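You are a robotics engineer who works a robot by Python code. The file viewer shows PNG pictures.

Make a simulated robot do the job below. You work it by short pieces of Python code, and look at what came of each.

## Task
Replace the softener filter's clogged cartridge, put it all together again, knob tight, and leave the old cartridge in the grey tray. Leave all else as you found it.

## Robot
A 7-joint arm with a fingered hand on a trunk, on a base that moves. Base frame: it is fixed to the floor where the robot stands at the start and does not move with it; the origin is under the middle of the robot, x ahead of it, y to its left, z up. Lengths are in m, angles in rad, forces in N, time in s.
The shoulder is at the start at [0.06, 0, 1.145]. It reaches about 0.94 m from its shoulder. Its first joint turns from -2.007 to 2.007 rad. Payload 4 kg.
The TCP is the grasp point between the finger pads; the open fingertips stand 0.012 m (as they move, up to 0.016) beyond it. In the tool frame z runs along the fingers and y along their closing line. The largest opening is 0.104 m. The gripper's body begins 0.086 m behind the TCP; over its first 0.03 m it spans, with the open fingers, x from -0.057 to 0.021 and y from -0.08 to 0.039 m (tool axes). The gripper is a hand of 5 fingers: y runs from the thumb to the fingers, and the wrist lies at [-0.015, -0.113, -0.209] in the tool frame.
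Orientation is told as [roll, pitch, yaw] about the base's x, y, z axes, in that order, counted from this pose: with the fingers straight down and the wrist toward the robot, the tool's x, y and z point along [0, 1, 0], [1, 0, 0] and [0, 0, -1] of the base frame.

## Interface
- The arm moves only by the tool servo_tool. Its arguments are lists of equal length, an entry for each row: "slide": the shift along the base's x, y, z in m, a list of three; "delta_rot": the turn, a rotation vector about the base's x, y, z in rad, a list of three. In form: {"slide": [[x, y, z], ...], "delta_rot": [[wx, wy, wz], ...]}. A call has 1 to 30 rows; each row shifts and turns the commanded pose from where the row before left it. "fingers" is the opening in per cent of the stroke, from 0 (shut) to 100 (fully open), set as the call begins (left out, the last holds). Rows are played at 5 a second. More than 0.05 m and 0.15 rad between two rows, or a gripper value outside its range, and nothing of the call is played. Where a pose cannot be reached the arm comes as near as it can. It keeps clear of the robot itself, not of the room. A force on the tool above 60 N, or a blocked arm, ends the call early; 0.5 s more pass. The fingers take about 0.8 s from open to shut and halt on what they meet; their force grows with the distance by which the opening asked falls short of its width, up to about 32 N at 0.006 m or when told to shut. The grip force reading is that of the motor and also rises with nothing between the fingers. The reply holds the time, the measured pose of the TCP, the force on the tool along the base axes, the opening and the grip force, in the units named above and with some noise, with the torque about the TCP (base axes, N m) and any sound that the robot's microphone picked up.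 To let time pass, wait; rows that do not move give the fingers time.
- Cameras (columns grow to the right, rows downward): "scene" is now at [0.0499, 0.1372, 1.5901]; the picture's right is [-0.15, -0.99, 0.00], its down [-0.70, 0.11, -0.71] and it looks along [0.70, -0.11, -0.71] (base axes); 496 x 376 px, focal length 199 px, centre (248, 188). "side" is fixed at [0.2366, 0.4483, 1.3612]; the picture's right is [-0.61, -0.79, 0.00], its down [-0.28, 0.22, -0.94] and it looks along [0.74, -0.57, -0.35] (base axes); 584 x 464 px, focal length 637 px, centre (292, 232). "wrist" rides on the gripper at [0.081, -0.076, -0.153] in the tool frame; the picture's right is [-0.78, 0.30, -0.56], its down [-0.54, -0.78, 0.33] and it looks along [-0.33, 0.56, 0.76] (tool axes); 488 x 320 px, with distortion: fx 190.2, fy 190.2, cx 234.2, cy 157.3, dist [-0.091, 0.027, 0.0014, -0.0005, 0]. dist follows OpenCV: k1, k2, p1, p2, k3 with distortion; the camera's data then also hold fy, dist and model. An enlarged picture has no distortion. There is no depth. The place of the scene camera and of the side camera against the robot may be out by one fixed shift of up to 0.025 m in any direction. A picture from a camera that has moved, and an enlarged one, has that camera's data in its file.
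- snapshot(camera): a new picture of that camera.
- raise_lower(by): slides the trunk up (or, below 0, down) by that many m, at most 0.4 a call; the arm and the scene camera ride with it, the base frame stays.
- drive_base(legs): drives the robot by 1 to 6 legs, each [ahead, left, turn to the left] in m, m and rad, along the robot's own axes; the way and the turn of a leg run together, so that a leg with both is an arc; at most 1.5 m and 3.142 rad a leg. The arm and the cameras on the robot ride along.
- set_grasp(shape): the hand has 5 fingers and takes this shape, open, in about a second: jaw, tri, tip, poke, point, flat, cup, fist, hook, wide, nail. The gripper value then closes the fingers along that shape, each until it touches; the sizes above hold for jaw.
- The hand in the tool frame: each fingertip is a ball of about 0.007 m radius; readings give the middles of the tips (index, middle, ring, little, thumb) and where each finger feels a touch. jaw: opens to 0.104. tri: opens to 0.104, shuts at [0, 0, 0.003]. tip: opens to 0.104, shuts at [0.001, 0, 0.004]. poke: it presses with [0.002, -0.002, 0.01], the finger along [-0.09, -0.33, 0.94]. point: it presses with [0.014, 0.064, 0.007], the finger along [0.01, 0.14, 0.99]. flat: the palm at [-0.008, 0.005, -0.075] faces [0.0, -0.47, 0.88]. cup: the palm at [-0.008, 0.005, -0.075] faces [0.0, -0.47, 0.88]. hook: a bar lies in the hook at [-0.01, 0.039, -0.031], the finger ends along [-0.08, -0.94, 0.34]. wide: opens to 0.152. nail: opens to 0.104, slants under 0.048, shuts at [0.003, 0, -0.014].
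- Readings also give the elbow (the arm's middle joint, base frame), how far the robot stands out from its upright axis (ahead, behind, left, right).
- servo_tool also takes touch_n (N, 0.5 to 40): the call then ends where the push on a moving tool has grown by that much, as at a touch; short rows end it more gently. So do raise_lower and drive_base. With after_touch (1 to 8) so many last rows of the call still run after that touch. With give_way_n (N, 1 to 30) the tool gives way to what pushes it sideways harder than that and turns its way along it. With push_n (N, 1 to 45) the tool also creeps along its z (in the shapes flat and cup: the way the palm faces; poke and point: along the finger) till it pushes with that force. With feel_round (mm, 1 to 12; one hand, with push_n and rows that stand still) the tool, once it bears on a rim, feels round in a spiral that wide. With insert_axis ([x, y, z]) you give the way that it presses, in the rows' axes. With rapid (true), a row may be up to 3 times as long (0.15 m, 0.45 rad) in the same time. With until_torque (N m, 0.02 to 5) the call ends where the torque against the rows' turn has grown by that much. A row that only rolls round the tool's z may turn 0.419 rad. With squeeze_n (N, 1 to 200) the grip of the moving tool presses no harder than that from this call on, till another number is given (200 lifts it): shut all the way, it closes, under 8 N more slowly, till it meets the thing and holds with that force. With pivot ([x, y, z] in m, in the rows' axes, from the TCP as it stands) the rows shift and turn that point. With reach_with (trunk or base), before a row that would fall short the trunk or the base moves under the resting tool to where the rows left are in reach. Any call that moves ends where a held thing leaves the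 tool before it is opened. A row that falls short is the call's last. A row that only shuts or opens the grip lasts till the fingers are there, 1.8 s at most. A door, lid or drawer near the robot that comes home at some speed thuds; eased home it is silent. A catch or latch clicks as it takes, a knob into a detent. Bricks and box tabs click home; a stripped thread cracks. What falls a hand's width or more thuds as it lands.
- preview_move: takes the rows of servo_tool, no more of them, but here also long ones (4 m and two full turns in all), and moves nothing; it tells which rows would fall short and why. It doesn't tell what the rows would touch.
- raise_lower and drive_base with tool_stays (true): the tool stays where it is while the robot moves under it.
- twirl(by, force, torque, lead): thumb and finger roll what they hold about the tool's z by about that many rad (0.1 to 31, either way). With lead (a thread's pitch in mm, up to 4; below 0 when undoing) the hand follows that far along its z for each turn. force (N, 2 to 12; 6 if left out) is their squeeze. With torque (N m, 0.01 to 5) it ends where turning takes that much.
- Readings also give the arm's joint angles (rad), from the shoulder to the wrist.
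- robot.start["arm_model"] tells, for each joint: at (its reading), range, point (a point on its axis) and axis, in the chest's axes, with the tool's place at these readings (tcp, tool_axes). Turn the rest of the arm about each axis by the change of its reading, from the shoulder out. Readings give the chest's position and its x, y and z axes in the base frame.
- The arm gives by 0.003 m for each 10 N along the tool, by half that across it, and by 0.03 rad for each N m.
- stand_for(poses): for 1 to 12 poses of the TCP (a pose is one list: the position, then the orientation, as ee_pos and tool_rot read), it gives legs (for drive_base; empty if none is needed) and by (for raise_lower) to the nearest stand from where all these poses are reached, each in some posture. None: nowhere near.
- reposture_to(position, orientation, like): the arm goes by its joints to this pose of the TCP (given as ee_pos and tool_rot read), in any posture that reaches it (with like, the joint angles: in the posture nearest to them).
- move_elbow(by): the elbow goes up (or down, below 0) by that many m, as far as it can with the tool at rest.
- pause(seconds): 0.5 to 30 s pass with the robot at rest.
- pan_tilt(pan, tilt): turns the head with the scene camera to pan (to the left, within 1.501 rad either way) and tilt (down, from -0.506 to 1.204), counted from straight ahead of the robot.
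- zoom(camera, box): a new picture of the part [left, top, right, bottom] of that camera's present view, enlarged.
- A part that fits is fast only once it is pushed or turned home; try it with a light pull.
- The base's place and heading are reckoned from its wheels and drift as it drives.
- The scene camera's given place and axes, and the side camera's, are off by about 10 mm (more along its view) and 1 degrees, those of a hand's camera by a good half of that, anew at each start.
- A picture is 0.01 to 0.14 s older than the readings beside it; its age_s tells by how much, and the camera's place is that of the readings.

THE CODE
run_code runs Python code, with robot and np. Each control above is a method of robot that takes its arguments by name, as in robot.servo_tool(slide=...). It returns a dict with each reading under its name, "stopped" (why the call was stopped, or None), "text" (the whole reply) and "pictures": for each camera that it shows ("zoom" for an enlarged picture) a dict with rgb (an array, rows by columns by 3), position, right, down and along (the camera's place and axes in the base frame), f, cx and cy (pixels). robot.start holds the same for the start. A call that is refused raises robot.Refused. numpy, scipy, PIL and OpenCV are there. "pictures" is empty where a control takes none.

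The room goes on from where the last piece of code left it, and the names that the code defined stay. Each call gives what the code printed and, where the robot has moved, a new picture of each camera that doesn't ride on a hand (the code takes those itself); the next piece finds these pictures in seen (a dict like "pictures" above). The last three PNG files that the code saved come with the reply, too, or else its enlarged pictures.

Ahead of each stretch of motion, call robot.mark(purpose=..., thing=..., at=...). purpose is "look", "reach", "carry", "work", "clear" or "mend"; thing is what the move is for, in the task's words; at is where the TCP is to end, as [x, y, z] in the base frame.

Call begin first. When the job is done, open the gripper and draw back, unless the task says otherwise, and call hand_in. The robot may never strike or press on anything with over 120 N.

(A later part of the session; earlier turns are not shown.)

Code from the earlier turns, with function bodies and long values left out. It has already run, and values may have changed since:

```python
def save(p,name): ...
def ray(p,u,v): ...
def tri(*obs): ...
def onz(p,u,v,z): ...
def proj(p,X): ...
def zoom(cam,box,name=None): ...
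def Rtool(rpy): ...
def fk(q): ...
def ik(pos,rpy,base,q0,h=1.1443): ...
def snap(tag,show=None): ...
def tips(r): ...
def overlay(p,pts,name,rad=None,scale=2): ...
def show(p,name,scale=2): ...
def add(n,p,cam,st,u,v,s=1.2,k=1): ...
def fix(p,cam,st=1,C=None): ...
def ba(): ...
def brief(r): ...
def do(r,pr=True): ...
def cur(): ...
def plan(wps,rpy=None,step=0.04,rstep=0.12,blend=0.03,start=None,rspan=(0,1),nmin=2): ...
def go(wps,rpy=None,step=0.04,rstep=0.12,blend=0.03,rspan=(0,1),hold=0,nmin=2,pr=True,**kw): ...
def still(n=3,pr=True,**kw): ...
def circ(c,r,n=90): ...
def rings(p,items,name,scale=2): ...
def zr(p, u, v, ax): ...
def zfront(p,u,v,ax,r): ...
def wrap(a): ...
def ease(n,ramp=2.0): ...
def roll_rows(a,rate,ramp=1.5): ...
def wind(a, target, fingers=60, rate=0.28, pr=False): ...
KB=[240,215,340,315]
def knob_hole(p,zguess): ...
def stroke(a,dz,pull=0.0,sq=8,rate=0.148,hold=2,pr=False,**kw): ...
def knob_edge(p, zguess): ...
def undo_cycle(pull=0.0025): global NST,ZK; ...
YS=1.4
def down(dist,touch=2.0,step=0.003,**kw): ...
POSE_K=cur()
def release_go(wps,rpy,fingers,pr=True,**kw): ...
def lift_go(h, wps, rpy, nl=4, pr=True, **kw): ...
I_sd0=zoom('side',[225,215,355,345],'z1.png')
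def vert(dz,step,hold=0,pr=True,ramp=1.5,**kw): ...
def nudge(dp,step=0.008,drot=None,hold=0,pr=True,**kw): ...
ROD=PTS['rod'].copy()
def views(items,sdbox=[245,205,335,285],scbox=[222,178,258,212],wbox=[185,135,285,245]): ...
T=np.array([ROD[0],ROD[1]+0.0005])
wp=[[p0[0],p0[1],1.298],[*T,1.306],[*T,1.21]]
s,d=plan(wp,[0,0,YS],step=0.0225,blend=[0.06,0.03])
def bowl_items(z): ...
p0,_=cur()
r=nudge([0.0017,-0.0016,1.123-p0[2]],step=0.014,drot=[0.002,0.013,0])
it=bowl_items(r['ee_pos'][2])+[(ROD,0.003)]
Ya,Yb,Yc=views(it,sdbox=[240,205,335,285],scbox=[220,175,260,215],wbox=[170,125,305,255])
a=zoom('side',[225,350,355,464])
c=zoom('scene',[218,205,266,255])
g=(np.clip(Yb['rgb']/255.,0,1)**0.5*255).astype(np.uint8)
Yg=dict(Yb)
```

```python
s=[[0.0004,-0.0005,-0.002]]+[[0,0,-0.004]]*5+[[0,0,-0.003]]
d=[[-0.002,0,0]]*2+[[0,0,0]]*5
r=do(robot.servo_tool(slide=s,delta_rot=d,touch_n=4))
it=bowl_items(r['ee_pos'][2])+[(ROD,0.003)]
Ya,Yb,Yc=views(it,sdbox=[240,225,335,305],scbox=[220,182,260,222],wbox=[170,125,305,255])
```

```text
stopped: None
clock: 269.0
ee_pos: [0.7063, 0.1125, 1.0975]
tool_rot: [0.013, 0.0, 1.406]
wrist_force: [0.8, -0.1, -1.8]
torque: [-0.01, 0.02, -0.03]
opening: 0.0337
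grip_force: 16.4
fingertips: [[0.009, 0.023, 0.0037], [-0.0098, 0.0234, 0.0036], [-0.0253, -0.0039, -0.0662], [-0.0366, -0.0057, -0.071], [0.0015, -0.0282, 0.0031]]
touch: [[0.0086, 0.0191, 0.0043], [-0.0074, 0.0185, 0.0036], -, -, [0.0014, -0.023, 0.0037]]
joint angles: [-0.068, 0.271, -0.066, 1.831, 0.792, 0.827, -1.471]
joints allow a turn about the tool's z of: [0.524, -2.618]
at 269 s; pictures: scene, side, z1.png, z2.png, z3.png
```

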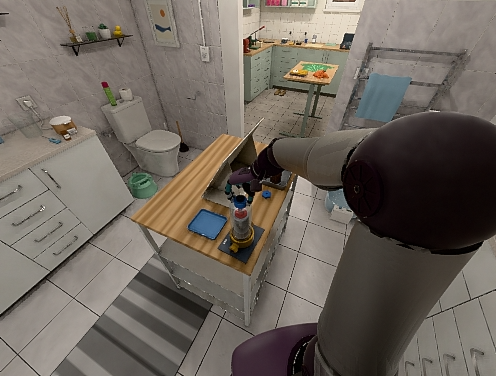

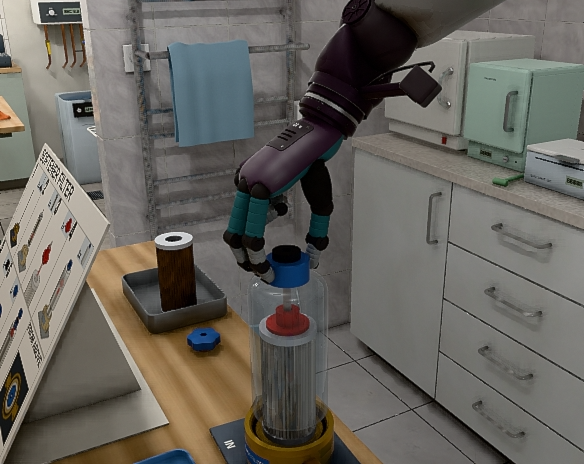

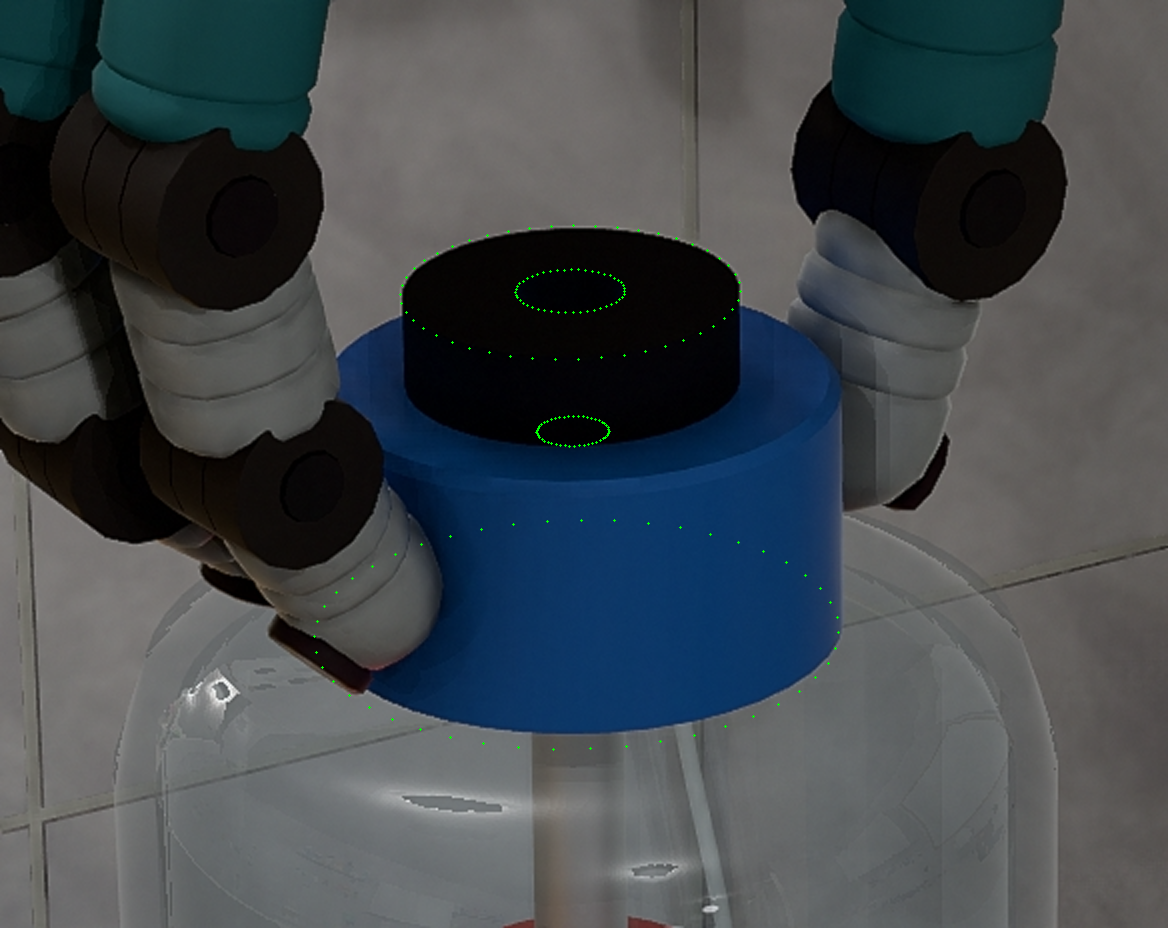

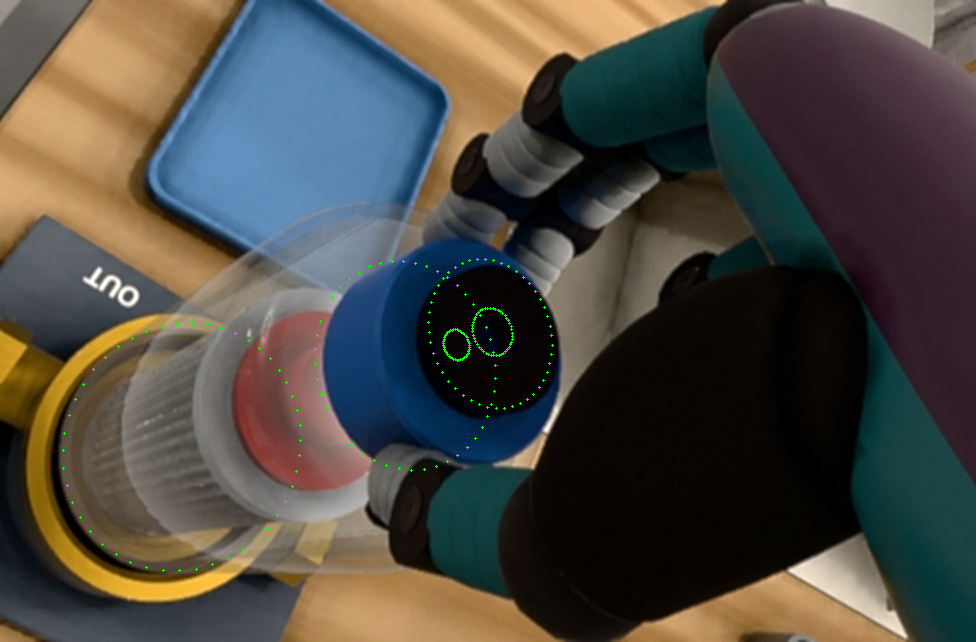

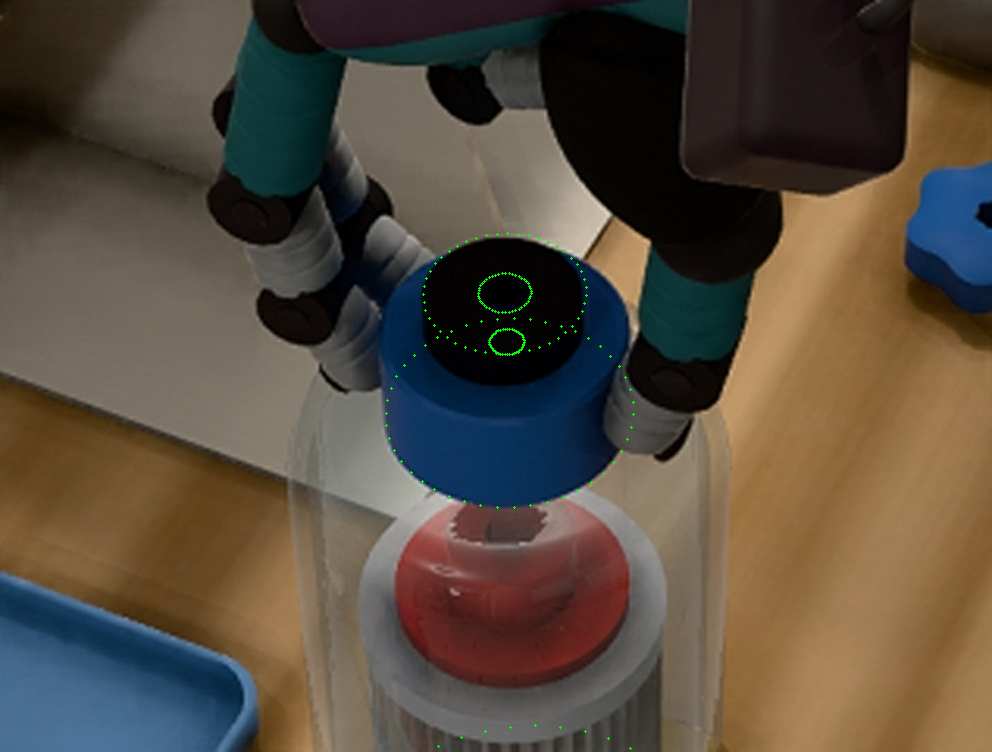

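```python
r=down(0.011,4.0,0.0022,pr=False) if False else do(robot.servo_tool(slide=[[0,0,-0.0022]]*5,delta_rot=[[0,0,0]]*5,touch_n=4))
it=bowl_items(r['ee_pos'][2])+[(ROD,0.003)]
a=zoom('side',[240,235,335,315]);rings(fix(a,'sd'),it,'z1.png')
a=zoom('side',[225,360,355,464]);rings(fix(a,'sd'),it,'z2.png')
```

```text
stopped: None
clock: 270.6
ee_pos: [0.7055, 0.112, 1.0867]
tool_rot: [0.013, 0.0, 1.406]
wrist_force: [0.1, 0.0, -2.0]
torque: [-0.03, -0.06, -0.02]
opening: 0.0338
grip_force: 16.0
fingertips: [[0.009, 0.023, 0.0037], [-0.0098, 0.0234, 0.0036], [-0.0253, -0.0039, -0.0662], [-0.0366, -0.0057, -0.071], [-0.0001, -0.0286, 0.0028]]
touch: [[0.0077, 0.0187, 0.0041], [-0.0077, 0.0185, 0.0041], -, -, [0.0004, -0.0231, 0.0037]]
joint angles: [-0.059, 0.286, -0.059, 1.843, 0.81, 0.806, -1.501]
joints allow a turn about the tool's z of: [0.524, -2.618]
at 271 s; pictures: scene, side, z1.png, z2.png
```

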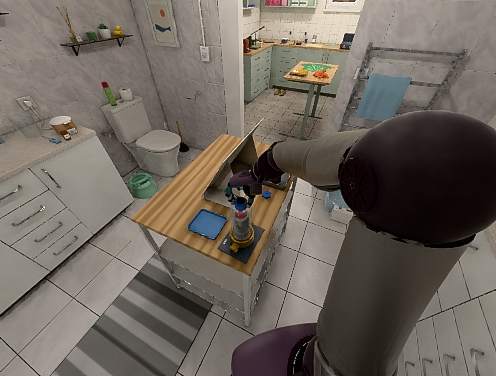

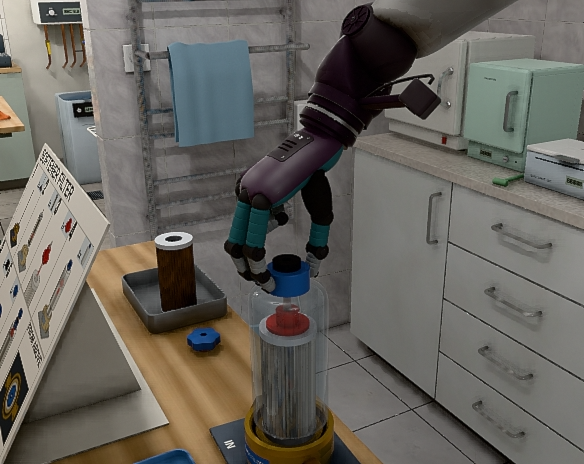

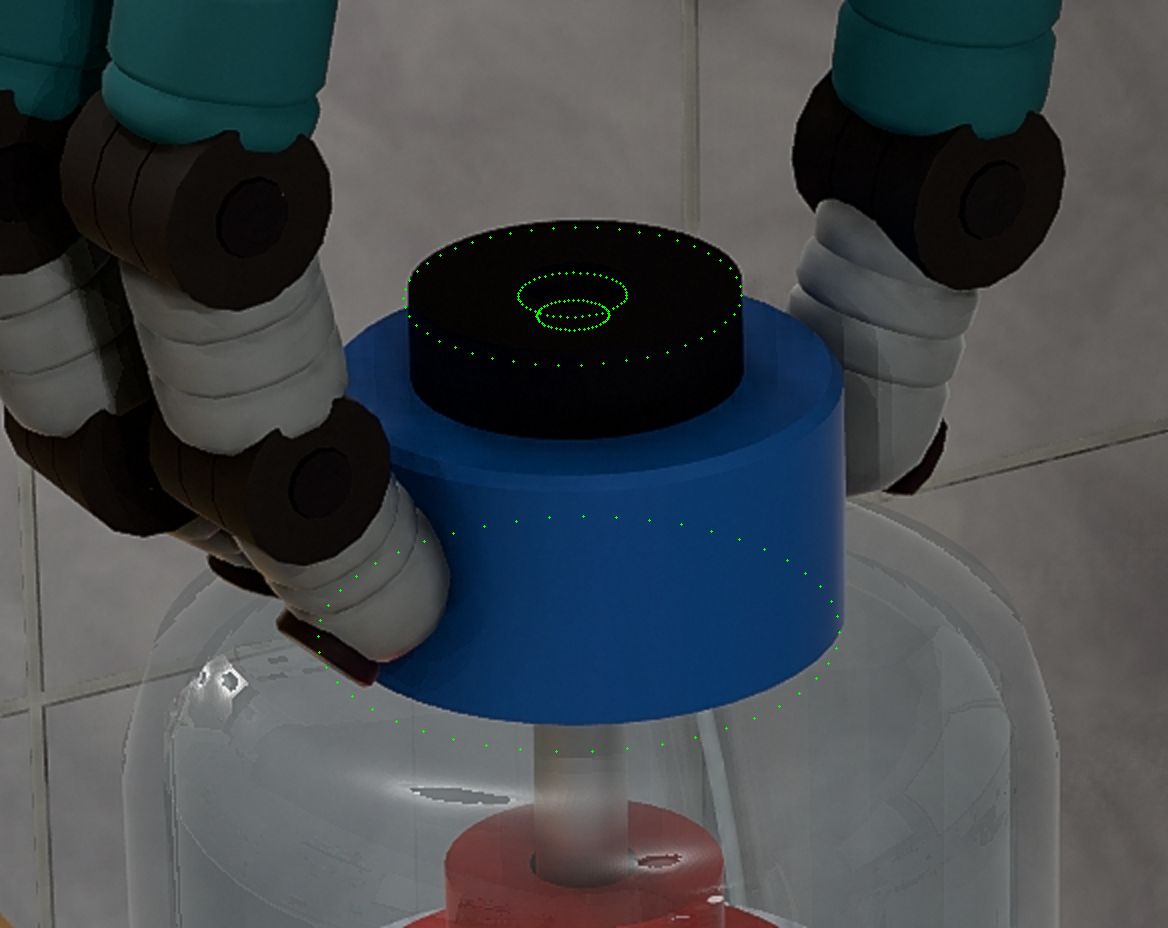

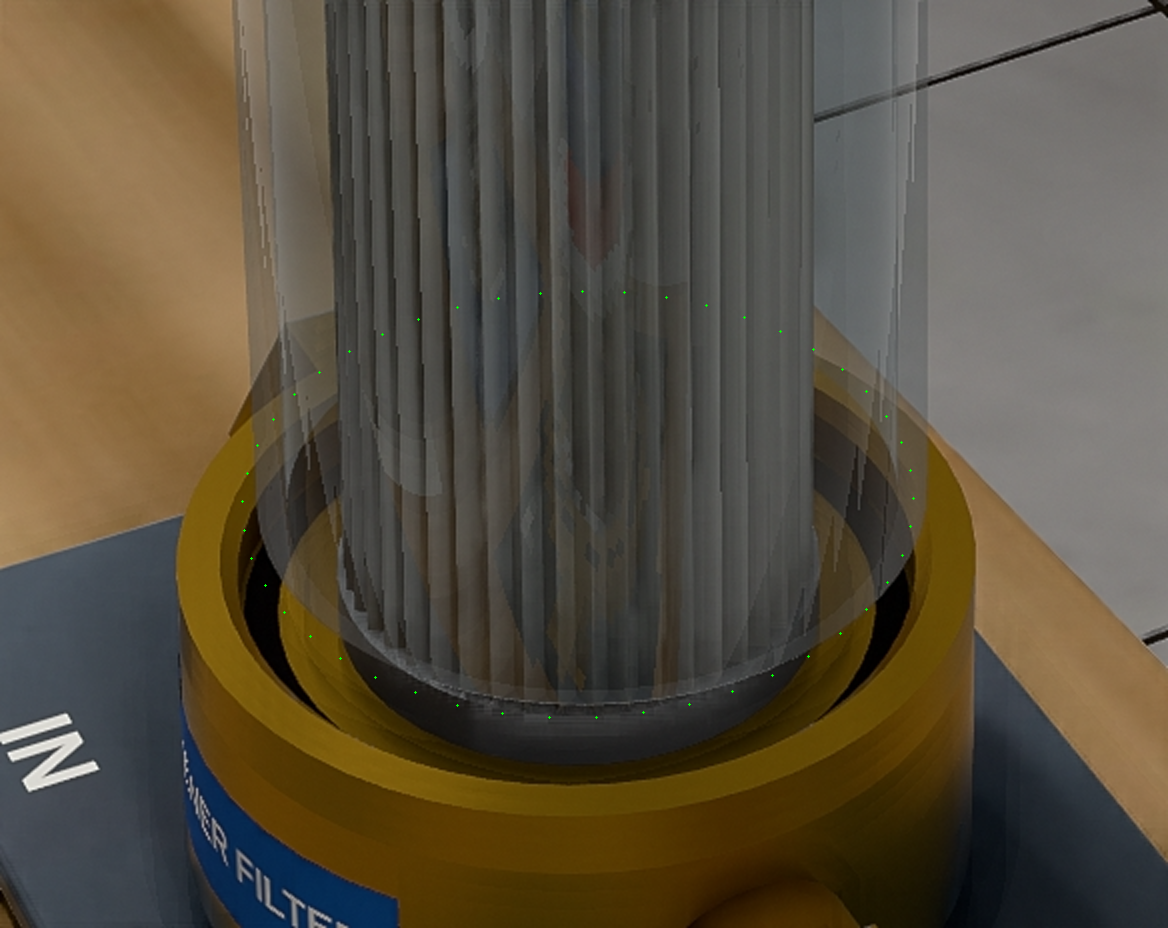

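```python
c=zoom('scene',[222,215,262,252]);rings(fix(c,'sc'),it,'z2.png')
b=zoom('wrist',[130,150,240,260]);rings(fix(b,'w'),it,'z1.png')
```

```text
at 271 s; pictures: z2.png, z1.png
```

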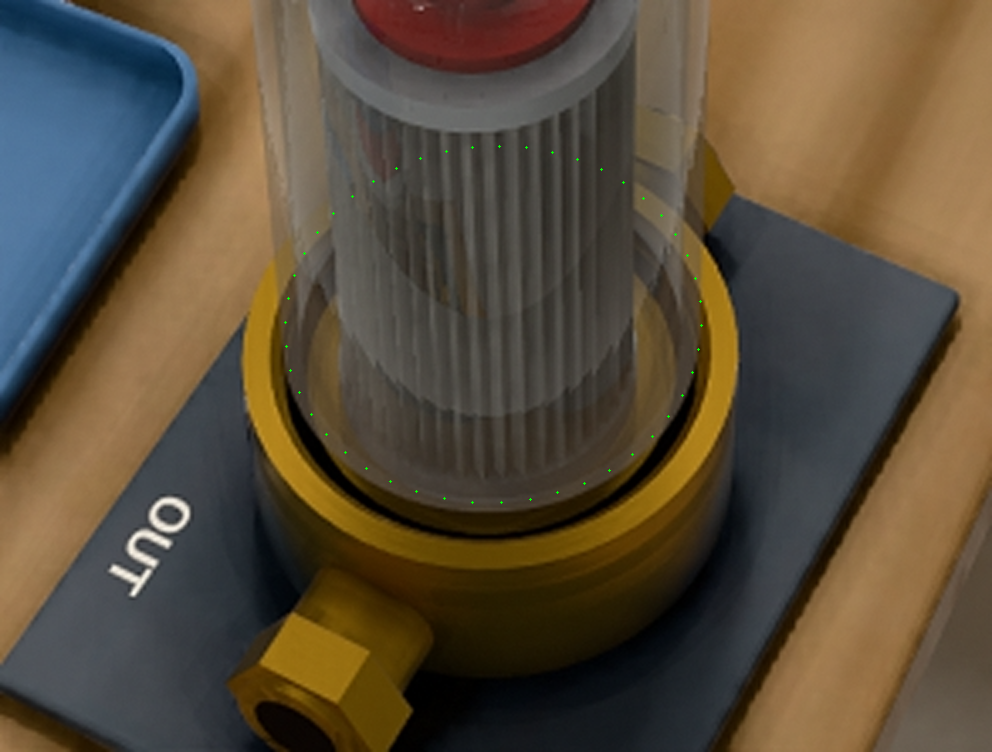

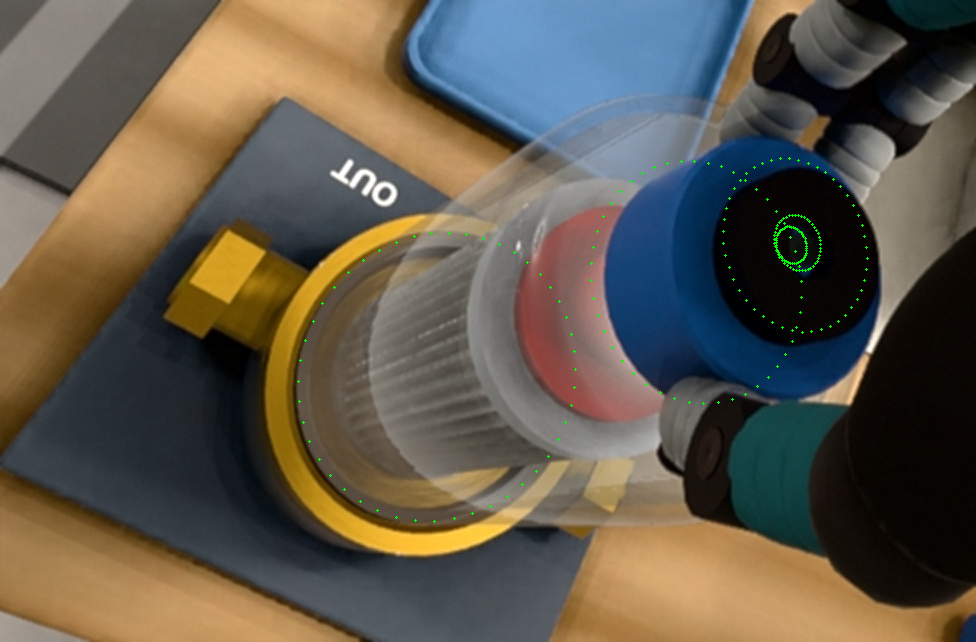

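```python
s=[[0,0,-0.001]]*2+[[0,0,-0.0025]]*8
d=[[0.0025,-0.0042,0]]*2+[[0,0,0]]*8
r=do(robot.servo_tool(slide=s,delta_rot=d,touch_n=6))
a=zoom('side',[225,215,355,345],'z1.png');show(a,'z1.png');show(I_sd0,'z2.png')
a=zoom('side',[225,370,355,464],'z3.png')
```

```text
stopped: stopped in row 10: the force on the tool changed by as much as was asked; the commanded pose now lies on the row's line, as far along as the tool got
clock: 273.3
ee_pos: [0.7065, 0.1115, 1.0712]
tool_rot: [0.006, -0.003, 1.407]
wrist_force: [-0.5, 0.3, 0.2]
torque: [0.0, 0.0, -0.03]
opening: 0.0341
grip_force: 16.0
fingertips: [[0.009, 0.023, 0.0037], [-0.0098, 0.0234, 0.0036], [-0.0253, -0.0039, -0.0662], [-0.0366, -0.0057, -0.071], [-0.0001, -0.0286, 0.0028]]
touch: [[0.0073, 0.0193, 0.0037], [-0.0085, 0.0184, 0.0043], -, -, [0.0008, -0.0222, 0.0025]]
joint angles: [-0.047, 0.311, -0.044, 1.868, 0.846, 0.764, -1.555]
joints allow a turn about the tool's z of: [0.524, -2.793]
stopped in row 10: the force on the tool changed by as much as was asked; the commanded pose now lies on the row's line, as far along as the tool got
at 273 s; pictures: scene, side, z1.png, z2.png, z3.png
```

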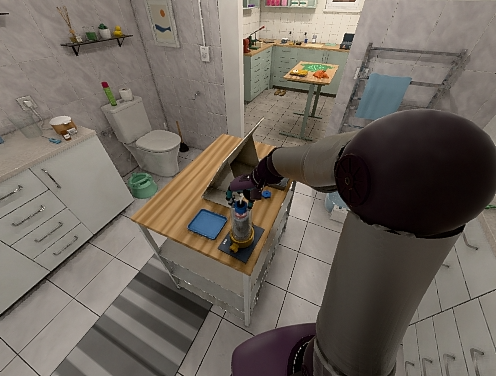

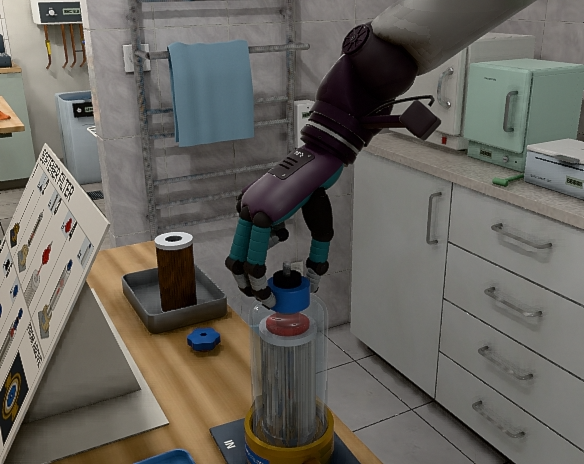

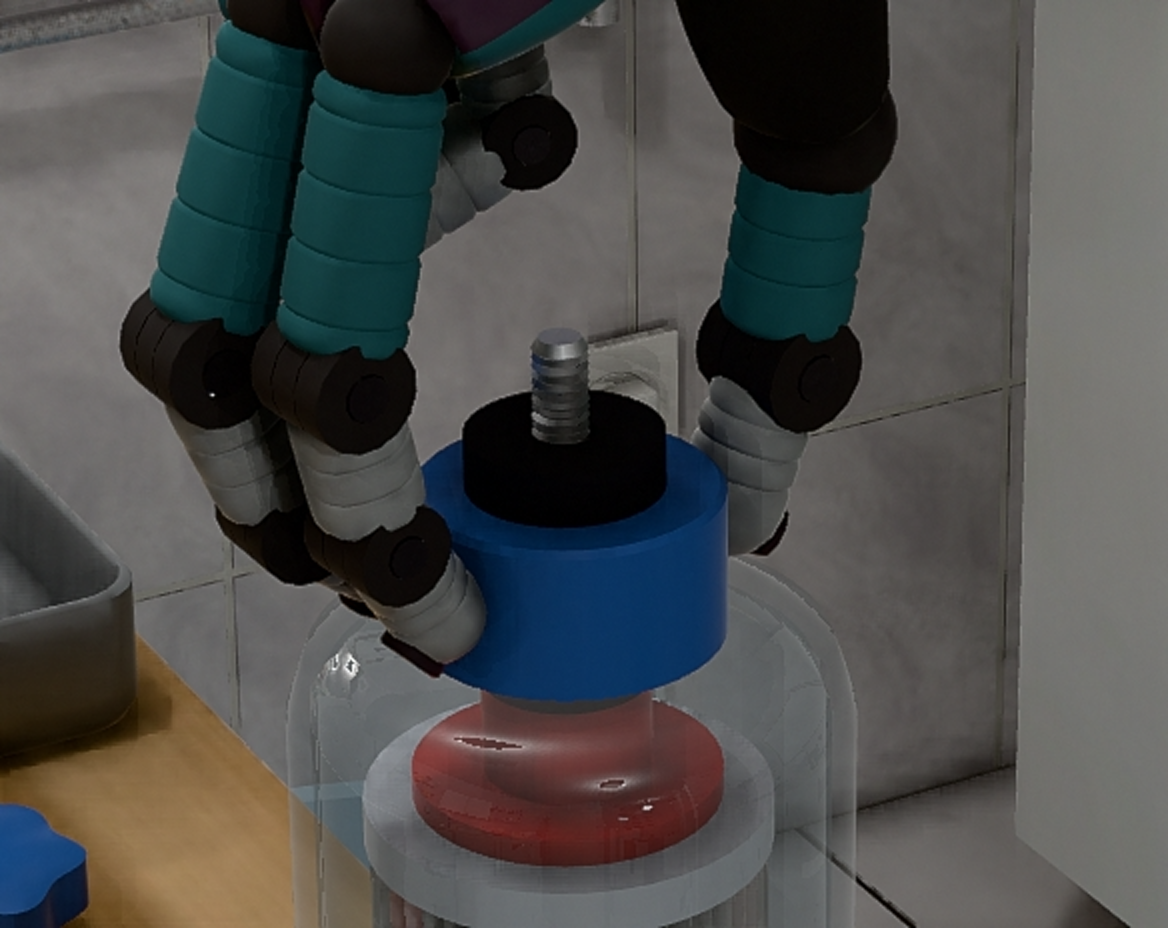

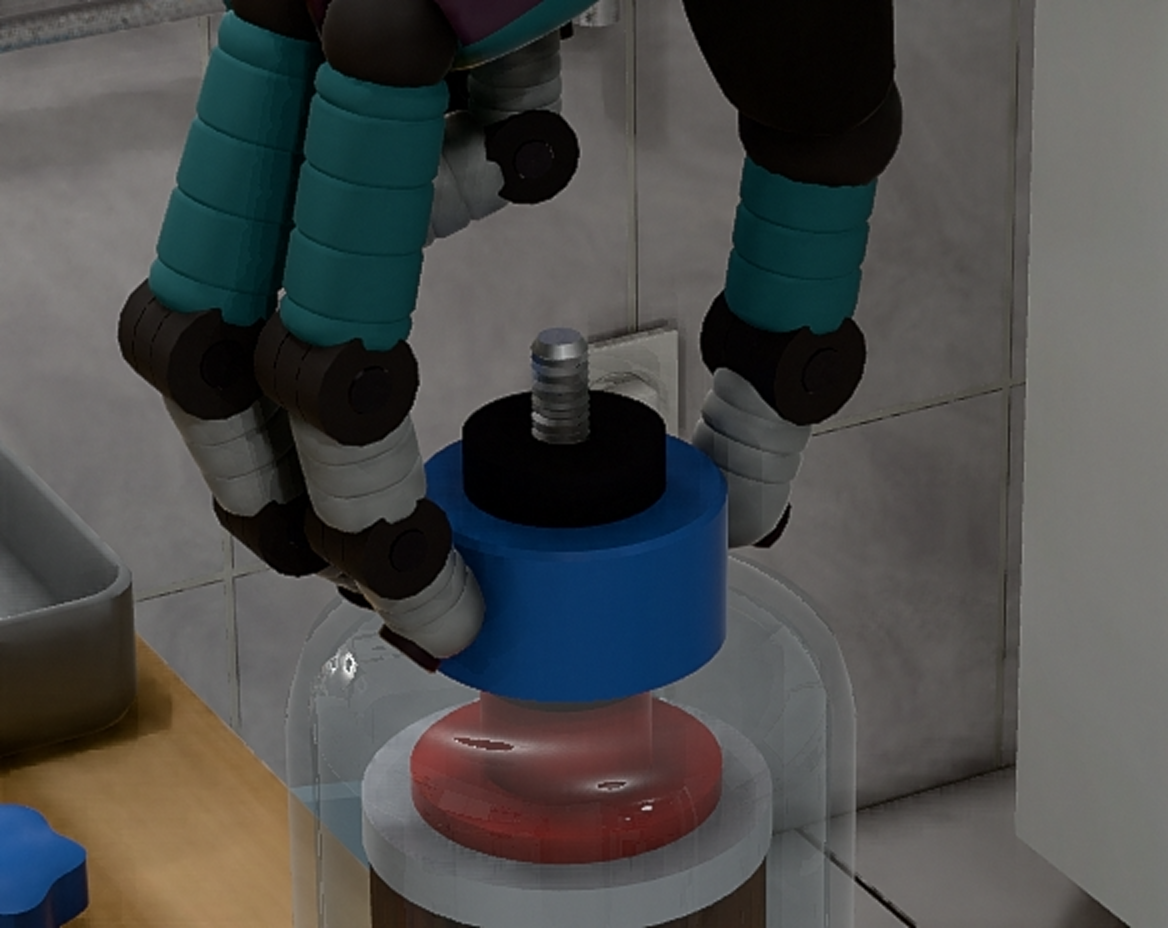

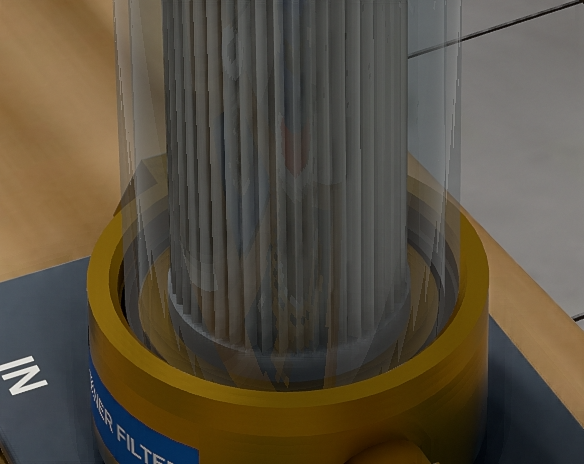

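```python
robot.mark(purpose='reach',thing='knob',at=[*POSE_K[0]])
p0,_=cur();B=POSE_K[0]
wp=[[p0[0],p0[1],1.15],[0.86,0.078,1.13],[B[0]-0.001,B[1],1.0],[B[0]-0.001,B[1],0.925]]
r=release_go(wp,[0,0,1.404],60,step=0.04,blend=[0.03,0.06,0.05])
r=do(robot.set_grasp(shape='tip'),False)
KT=np.array([B[0]-0.0002,B[1]-0.0013,0.885])
Zb=zoom('wrist',[170,125,305,265]);rings(fix(Zb,'w'),[(KT,0.004),(KT-[0,0,0.002],0.023)],'z2.png')
Za=zoom('side',[165,300,245,380],'z1.png')
zoom('side',KB,'z3.png');print(r['ee_pos'])
```

```text
stopped: None
clock: 277.7
ee_pos: [0.9689, 0.0637, 0.925]
tool_rot: [0.002, -0.002, 1.407]
wrist_force: [0.1, -0.1, -0.3]
torque: [-0.04, 0.05, 0.02]
opening: 0.0628
grip_force: 0.1
fingertips: [[0.0085, 0.0382, 0.0041], [-0.0085, 0.0377, 0.0039], [-0.0249, -0.0078, -0.0558], [-0.0357, -0.008, -0.0618], [0.0005, -0.0394, 0.0033]]
joint angles: [0.195, 1.145, -0.082, 0.897, 0.827, 1.019, -1.637]
joints allow a turn about the tool's z of: [2.967, -0.524]
[0.9688, 0.0639, 0.9248]
at 279 s; pictures: scene, side, z2.png, z1.png, z3.png
```

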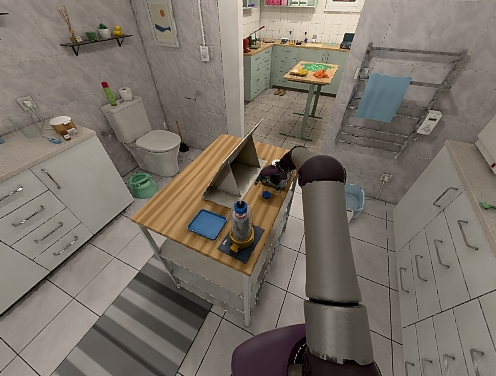

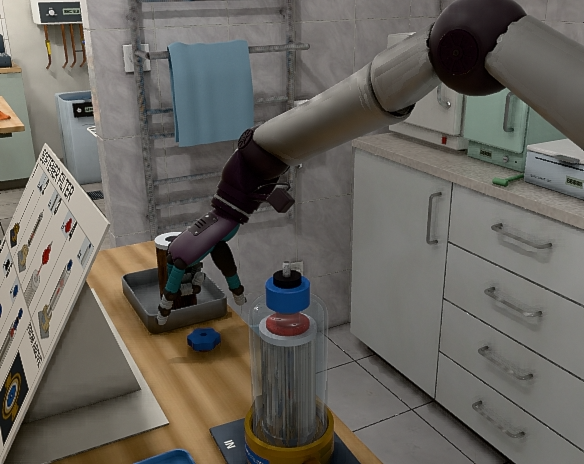

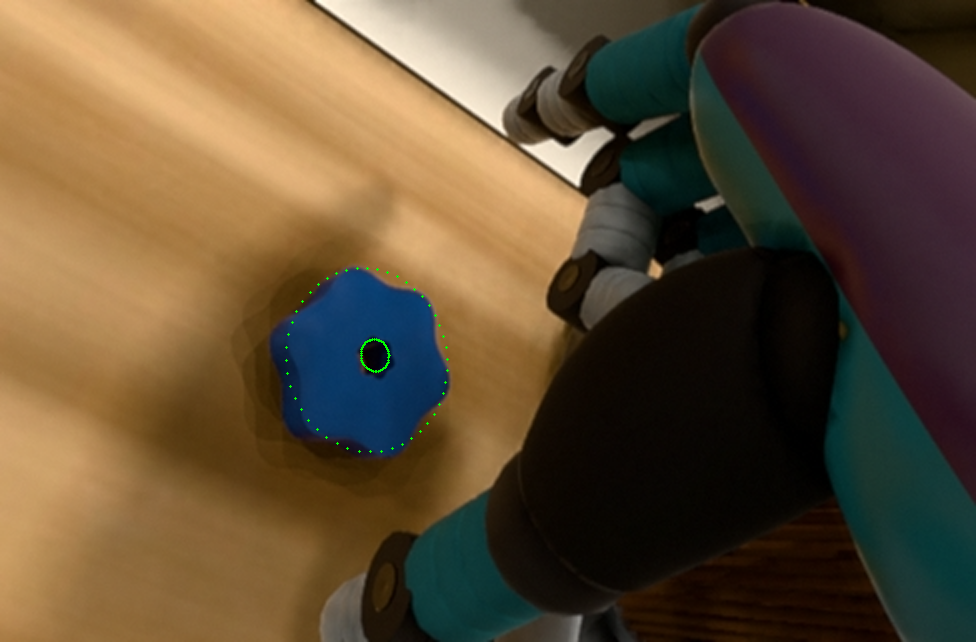

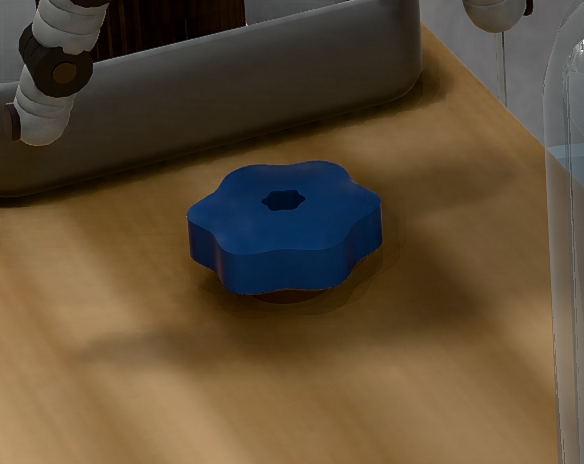

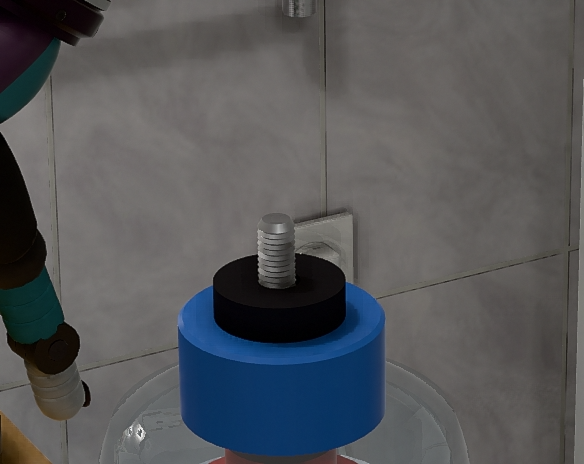

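```python
p0,_=cur()
r=nudge([0.0015,-0.0002,0.8808-p0[2]],step=0.016,fingers=54,pr=False);print(r['ee_pos'],r['tool_rot'])
r=still(3,fingers=0,squeeze_n=10)
Zb=zoom('wrist',[195,135,295,265]);show(Zb,'z2.png')
Za=zoom('side',[165,300,245,380],'z1.png')
```

```text
[0.9716, 0.0631, 0.8823] [0.003, -0.004, 1.408]
stopped: None
clock: 282.3
ee_pos: [0.9715, 0.0631, 0.8821]
tool_rot: [0.0, -0.004, 1.407]
wrist_force: [0.6, 0.8, -0.8]
mean force: [0.2, 0.05, -0.08]
torque: [0.0, 0.02, -0.01]
opening: 0.0381
grip_force: 9.8
fingertips: [[0.0007, 0.0243, 0.0037], [-0.0094, -0.0046, -0.0579], [-0.0253, -0.006, -0.0644], [-0.037, -0.0056, -0.0699], [0.0001, -0.0285, 0.0031]]
touch: [[0.0001, 0.0203, 0.0033], -, -, -, [-0.0003, -0.0243, 0.0025]]
joint angles: [0.208, 1.229, -0.059, 0.862, 0.833, 0.977, -1.674]
joints allow a turn about the tool's z of: [2.793, -0.524]
at 282 s; pictures: scene, side, z2.png, z1.png
```

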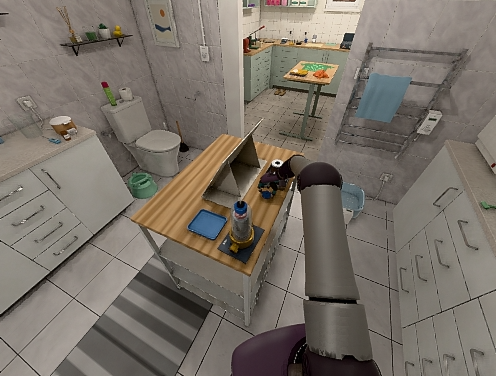

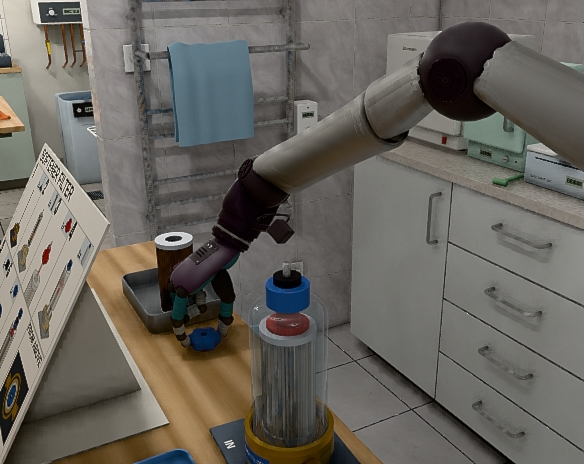

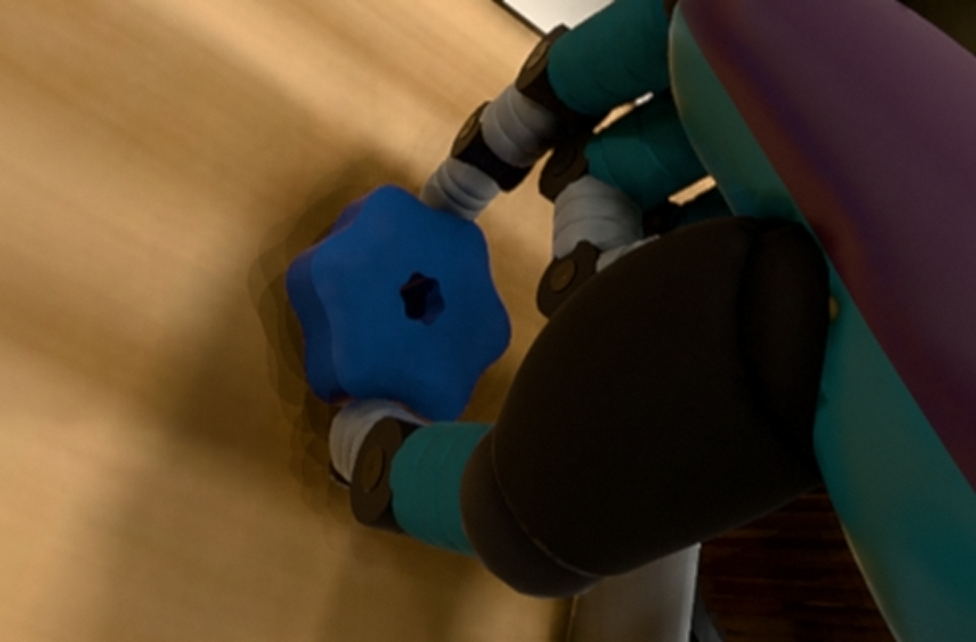

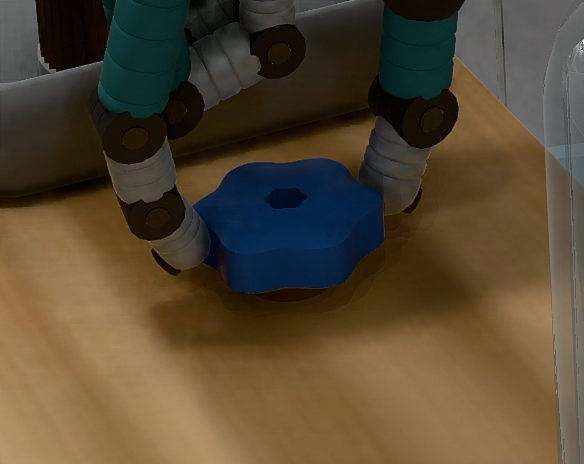

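```python
robot.mark(purpose='carry',thing='knob',at=[ROD[0],ROD[1],1.113])
p0,_=cur();Y1=5*np.pi/6
T=ROD[:2]+0.0018*np.array([np.cos(Y1),np.sin(Y1)])
wp=[[p0[0],p0[1],0.99],[0.84,0.085,1.15],[*T,1.165],[*T,1.129]]
s,d=plan(wp,[0,0,Y1],step=0.036,blend=[0.06,0.06,0.03],rspan=(0.3,0.92))
pv=robot.preview_move(slide=s,delta_rot=d)['text'];print(len(s),pv)
print((p0+np.cumsum(s,0)).round(3))
def knob_items(zt): return [([*ROD[:2],zt],0.0045),([*ROD[:2],zt-0.002],0.023),([*ROD[:2],zt-0.022],0.011),(ROD,0.003)]
if pv.startswith('every row is in reach'):
    r=do(robot.servo_tool(slide=s,delta_rot=d))
    Ya,Yb,Yc=views(knob_items(r['ee_pos'][2]+0.003),sdbox=[245,210,335,290],scbox=[222,180,258,214],wbox=[185,135,285,255])
```

```text
19 every row is in reach
fingertips at the last pose, as now bent (base frame): [[0.682, 0.125, 1.124], [0.711, 0.118, 1.186], [0.721, 0.131, 1.193], [0.727, 0.141, 1.198], [0.729, 0.098, 1.125]]
[[0.972 0.063 0.889]
 [0.972 0.063 0.91 ]
 [0.971 0.063 0.937]
 [0.968 0.064 0.965]
 [0.96  0.065 0.991]
 [0.948 0.067 1.016]
 [0.932 0.07  1.038]
 [0.915 0.073 1.059]
 [0.897 0.075 1.08 ]
 [0.88  0.078 1.101]
 [0.861 0.082 1.121]
 [0.839 0.086 1.138]
 [0.815 0.09  1.149]
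 [0.788 0.095 1.155]
 [0.761 0.101 1.159]
 [0.735 0.106 1.162]
 [0.709 0.111 1.155]
 [0.703 0.112 1.136]
 [0.703 0.112 1.129]]
stopped: None
clock: 287.5
ee_pos: [0.7037, 0.1134, 1.1272]
tool_rot: [0.001, -0.001, 2.614]
wrist_force: [0.5, 0.3, -0.9]
torque: [0.03, -0.01, 0.01]
opening: 0.0381
grip_force: 9.7
fingertips: [[0.0007, 0.0243, 0.0037], [-0.009, -0.0016, -0.0575], [-0.025, -0.0047, -0.0664], [-0.037, -0.0055, -0.0713], [0.0001, -0.0285, 0.0031]]
touch: [[0.0002, 0.02, 0.0043], -, -, -, [0.0, -0.0232, 0.003]]
joint angles: [0.023, 0.564, 0.113, 1.323, 0.482, 1.618, -2.183]
joints allow a turn about the tool's z of: [1.745, -1.222]
at 288 s; pictures: scene, side, z1.png, z2.png, z3.png
```

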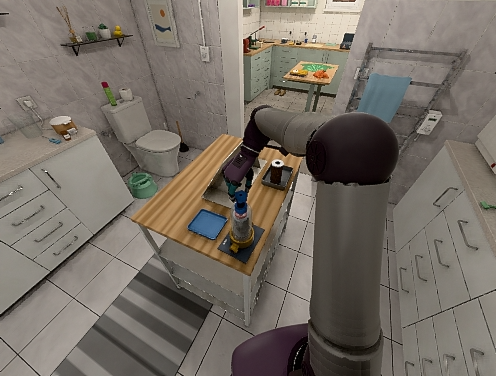

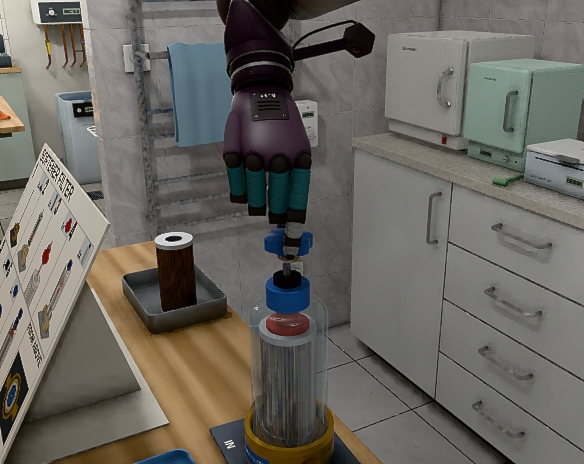

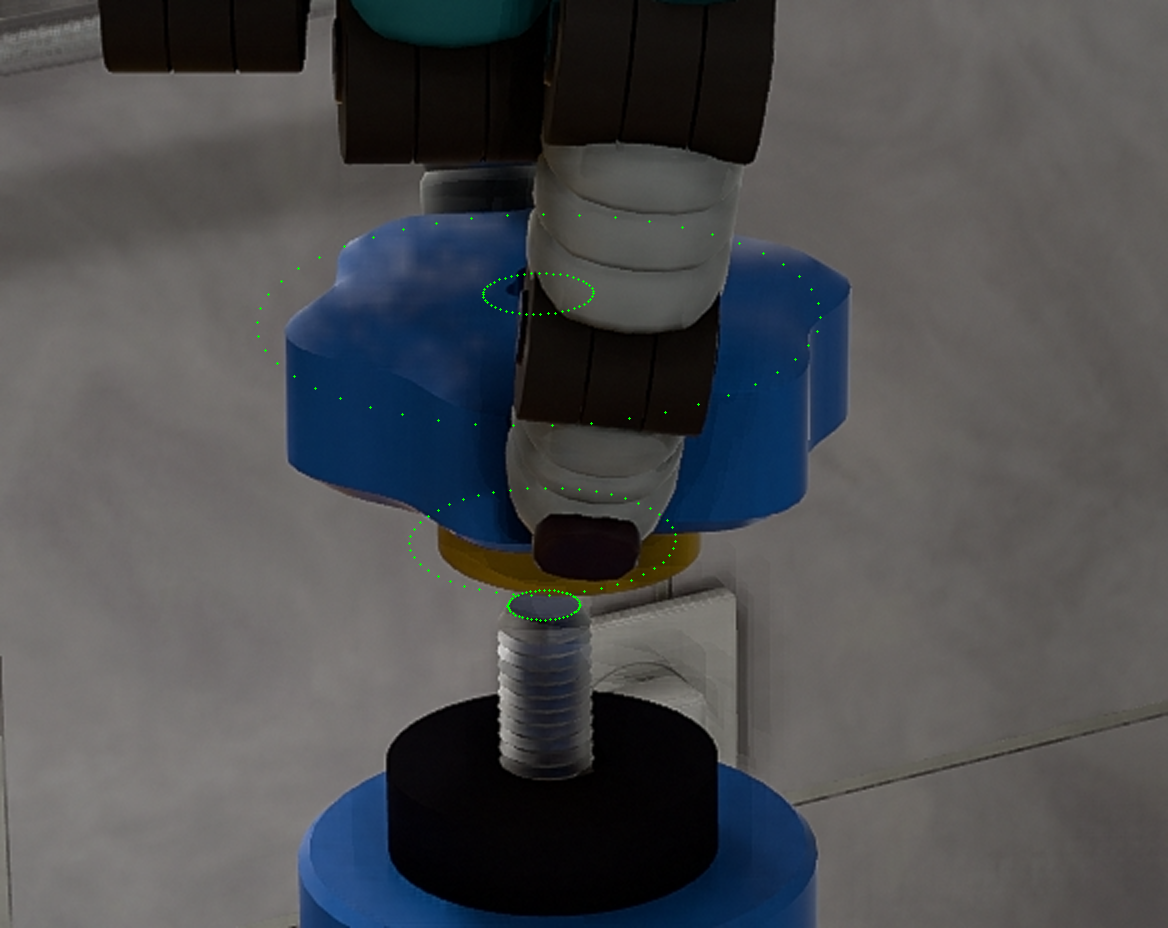

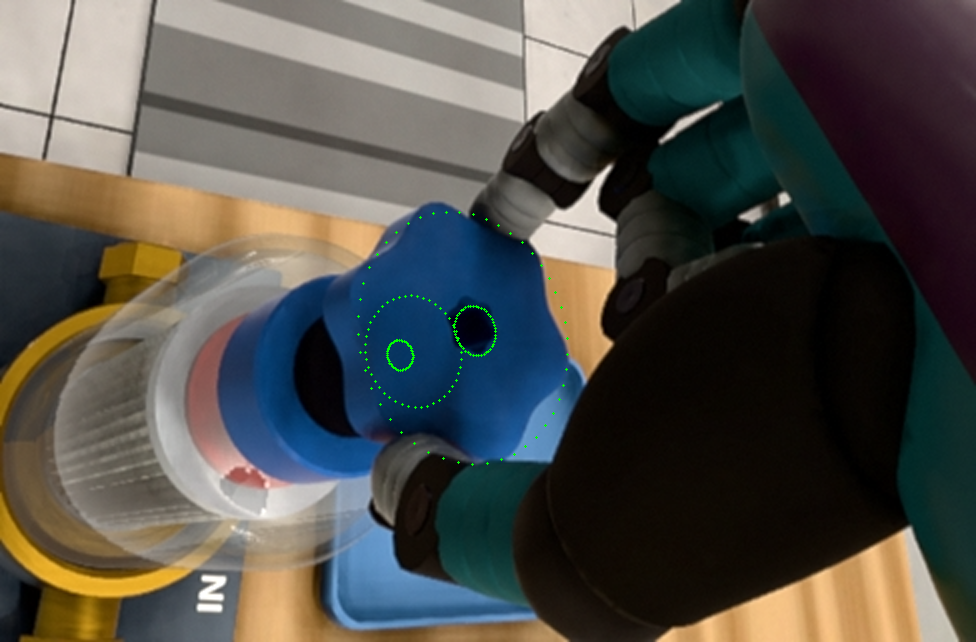

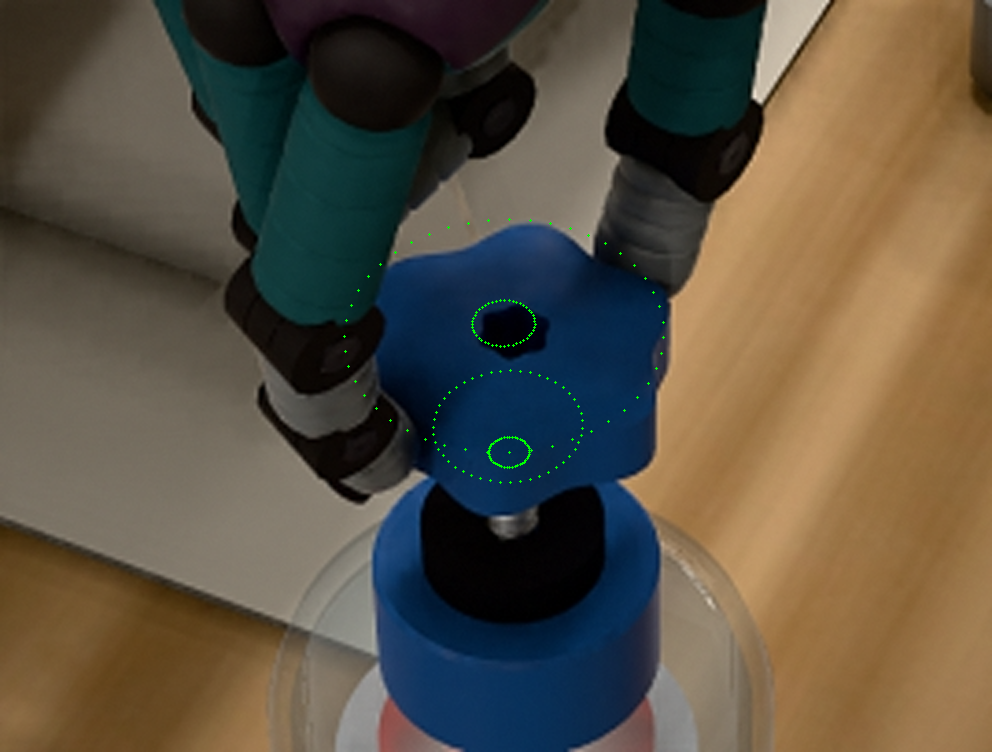

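```python
r=nudge([0.0012,0.0016,-0.0035],step=0.004,pr=False);print(r['ee_pos'],r['tool_rot'])
Ya,Yb,Yc=views(knob_items(r['ee_pos'][2]+0.003),sdbox=[245,210,335,290],scbox=[222,180,258,214],wbox=[185,135,285,255])
```

```text
[0.7061, 0.1133, 1.1237] [0.001, -0.001, 2.614]
at 288 s; pictures: scene, side, z1.png, z2.png, z3.png
```

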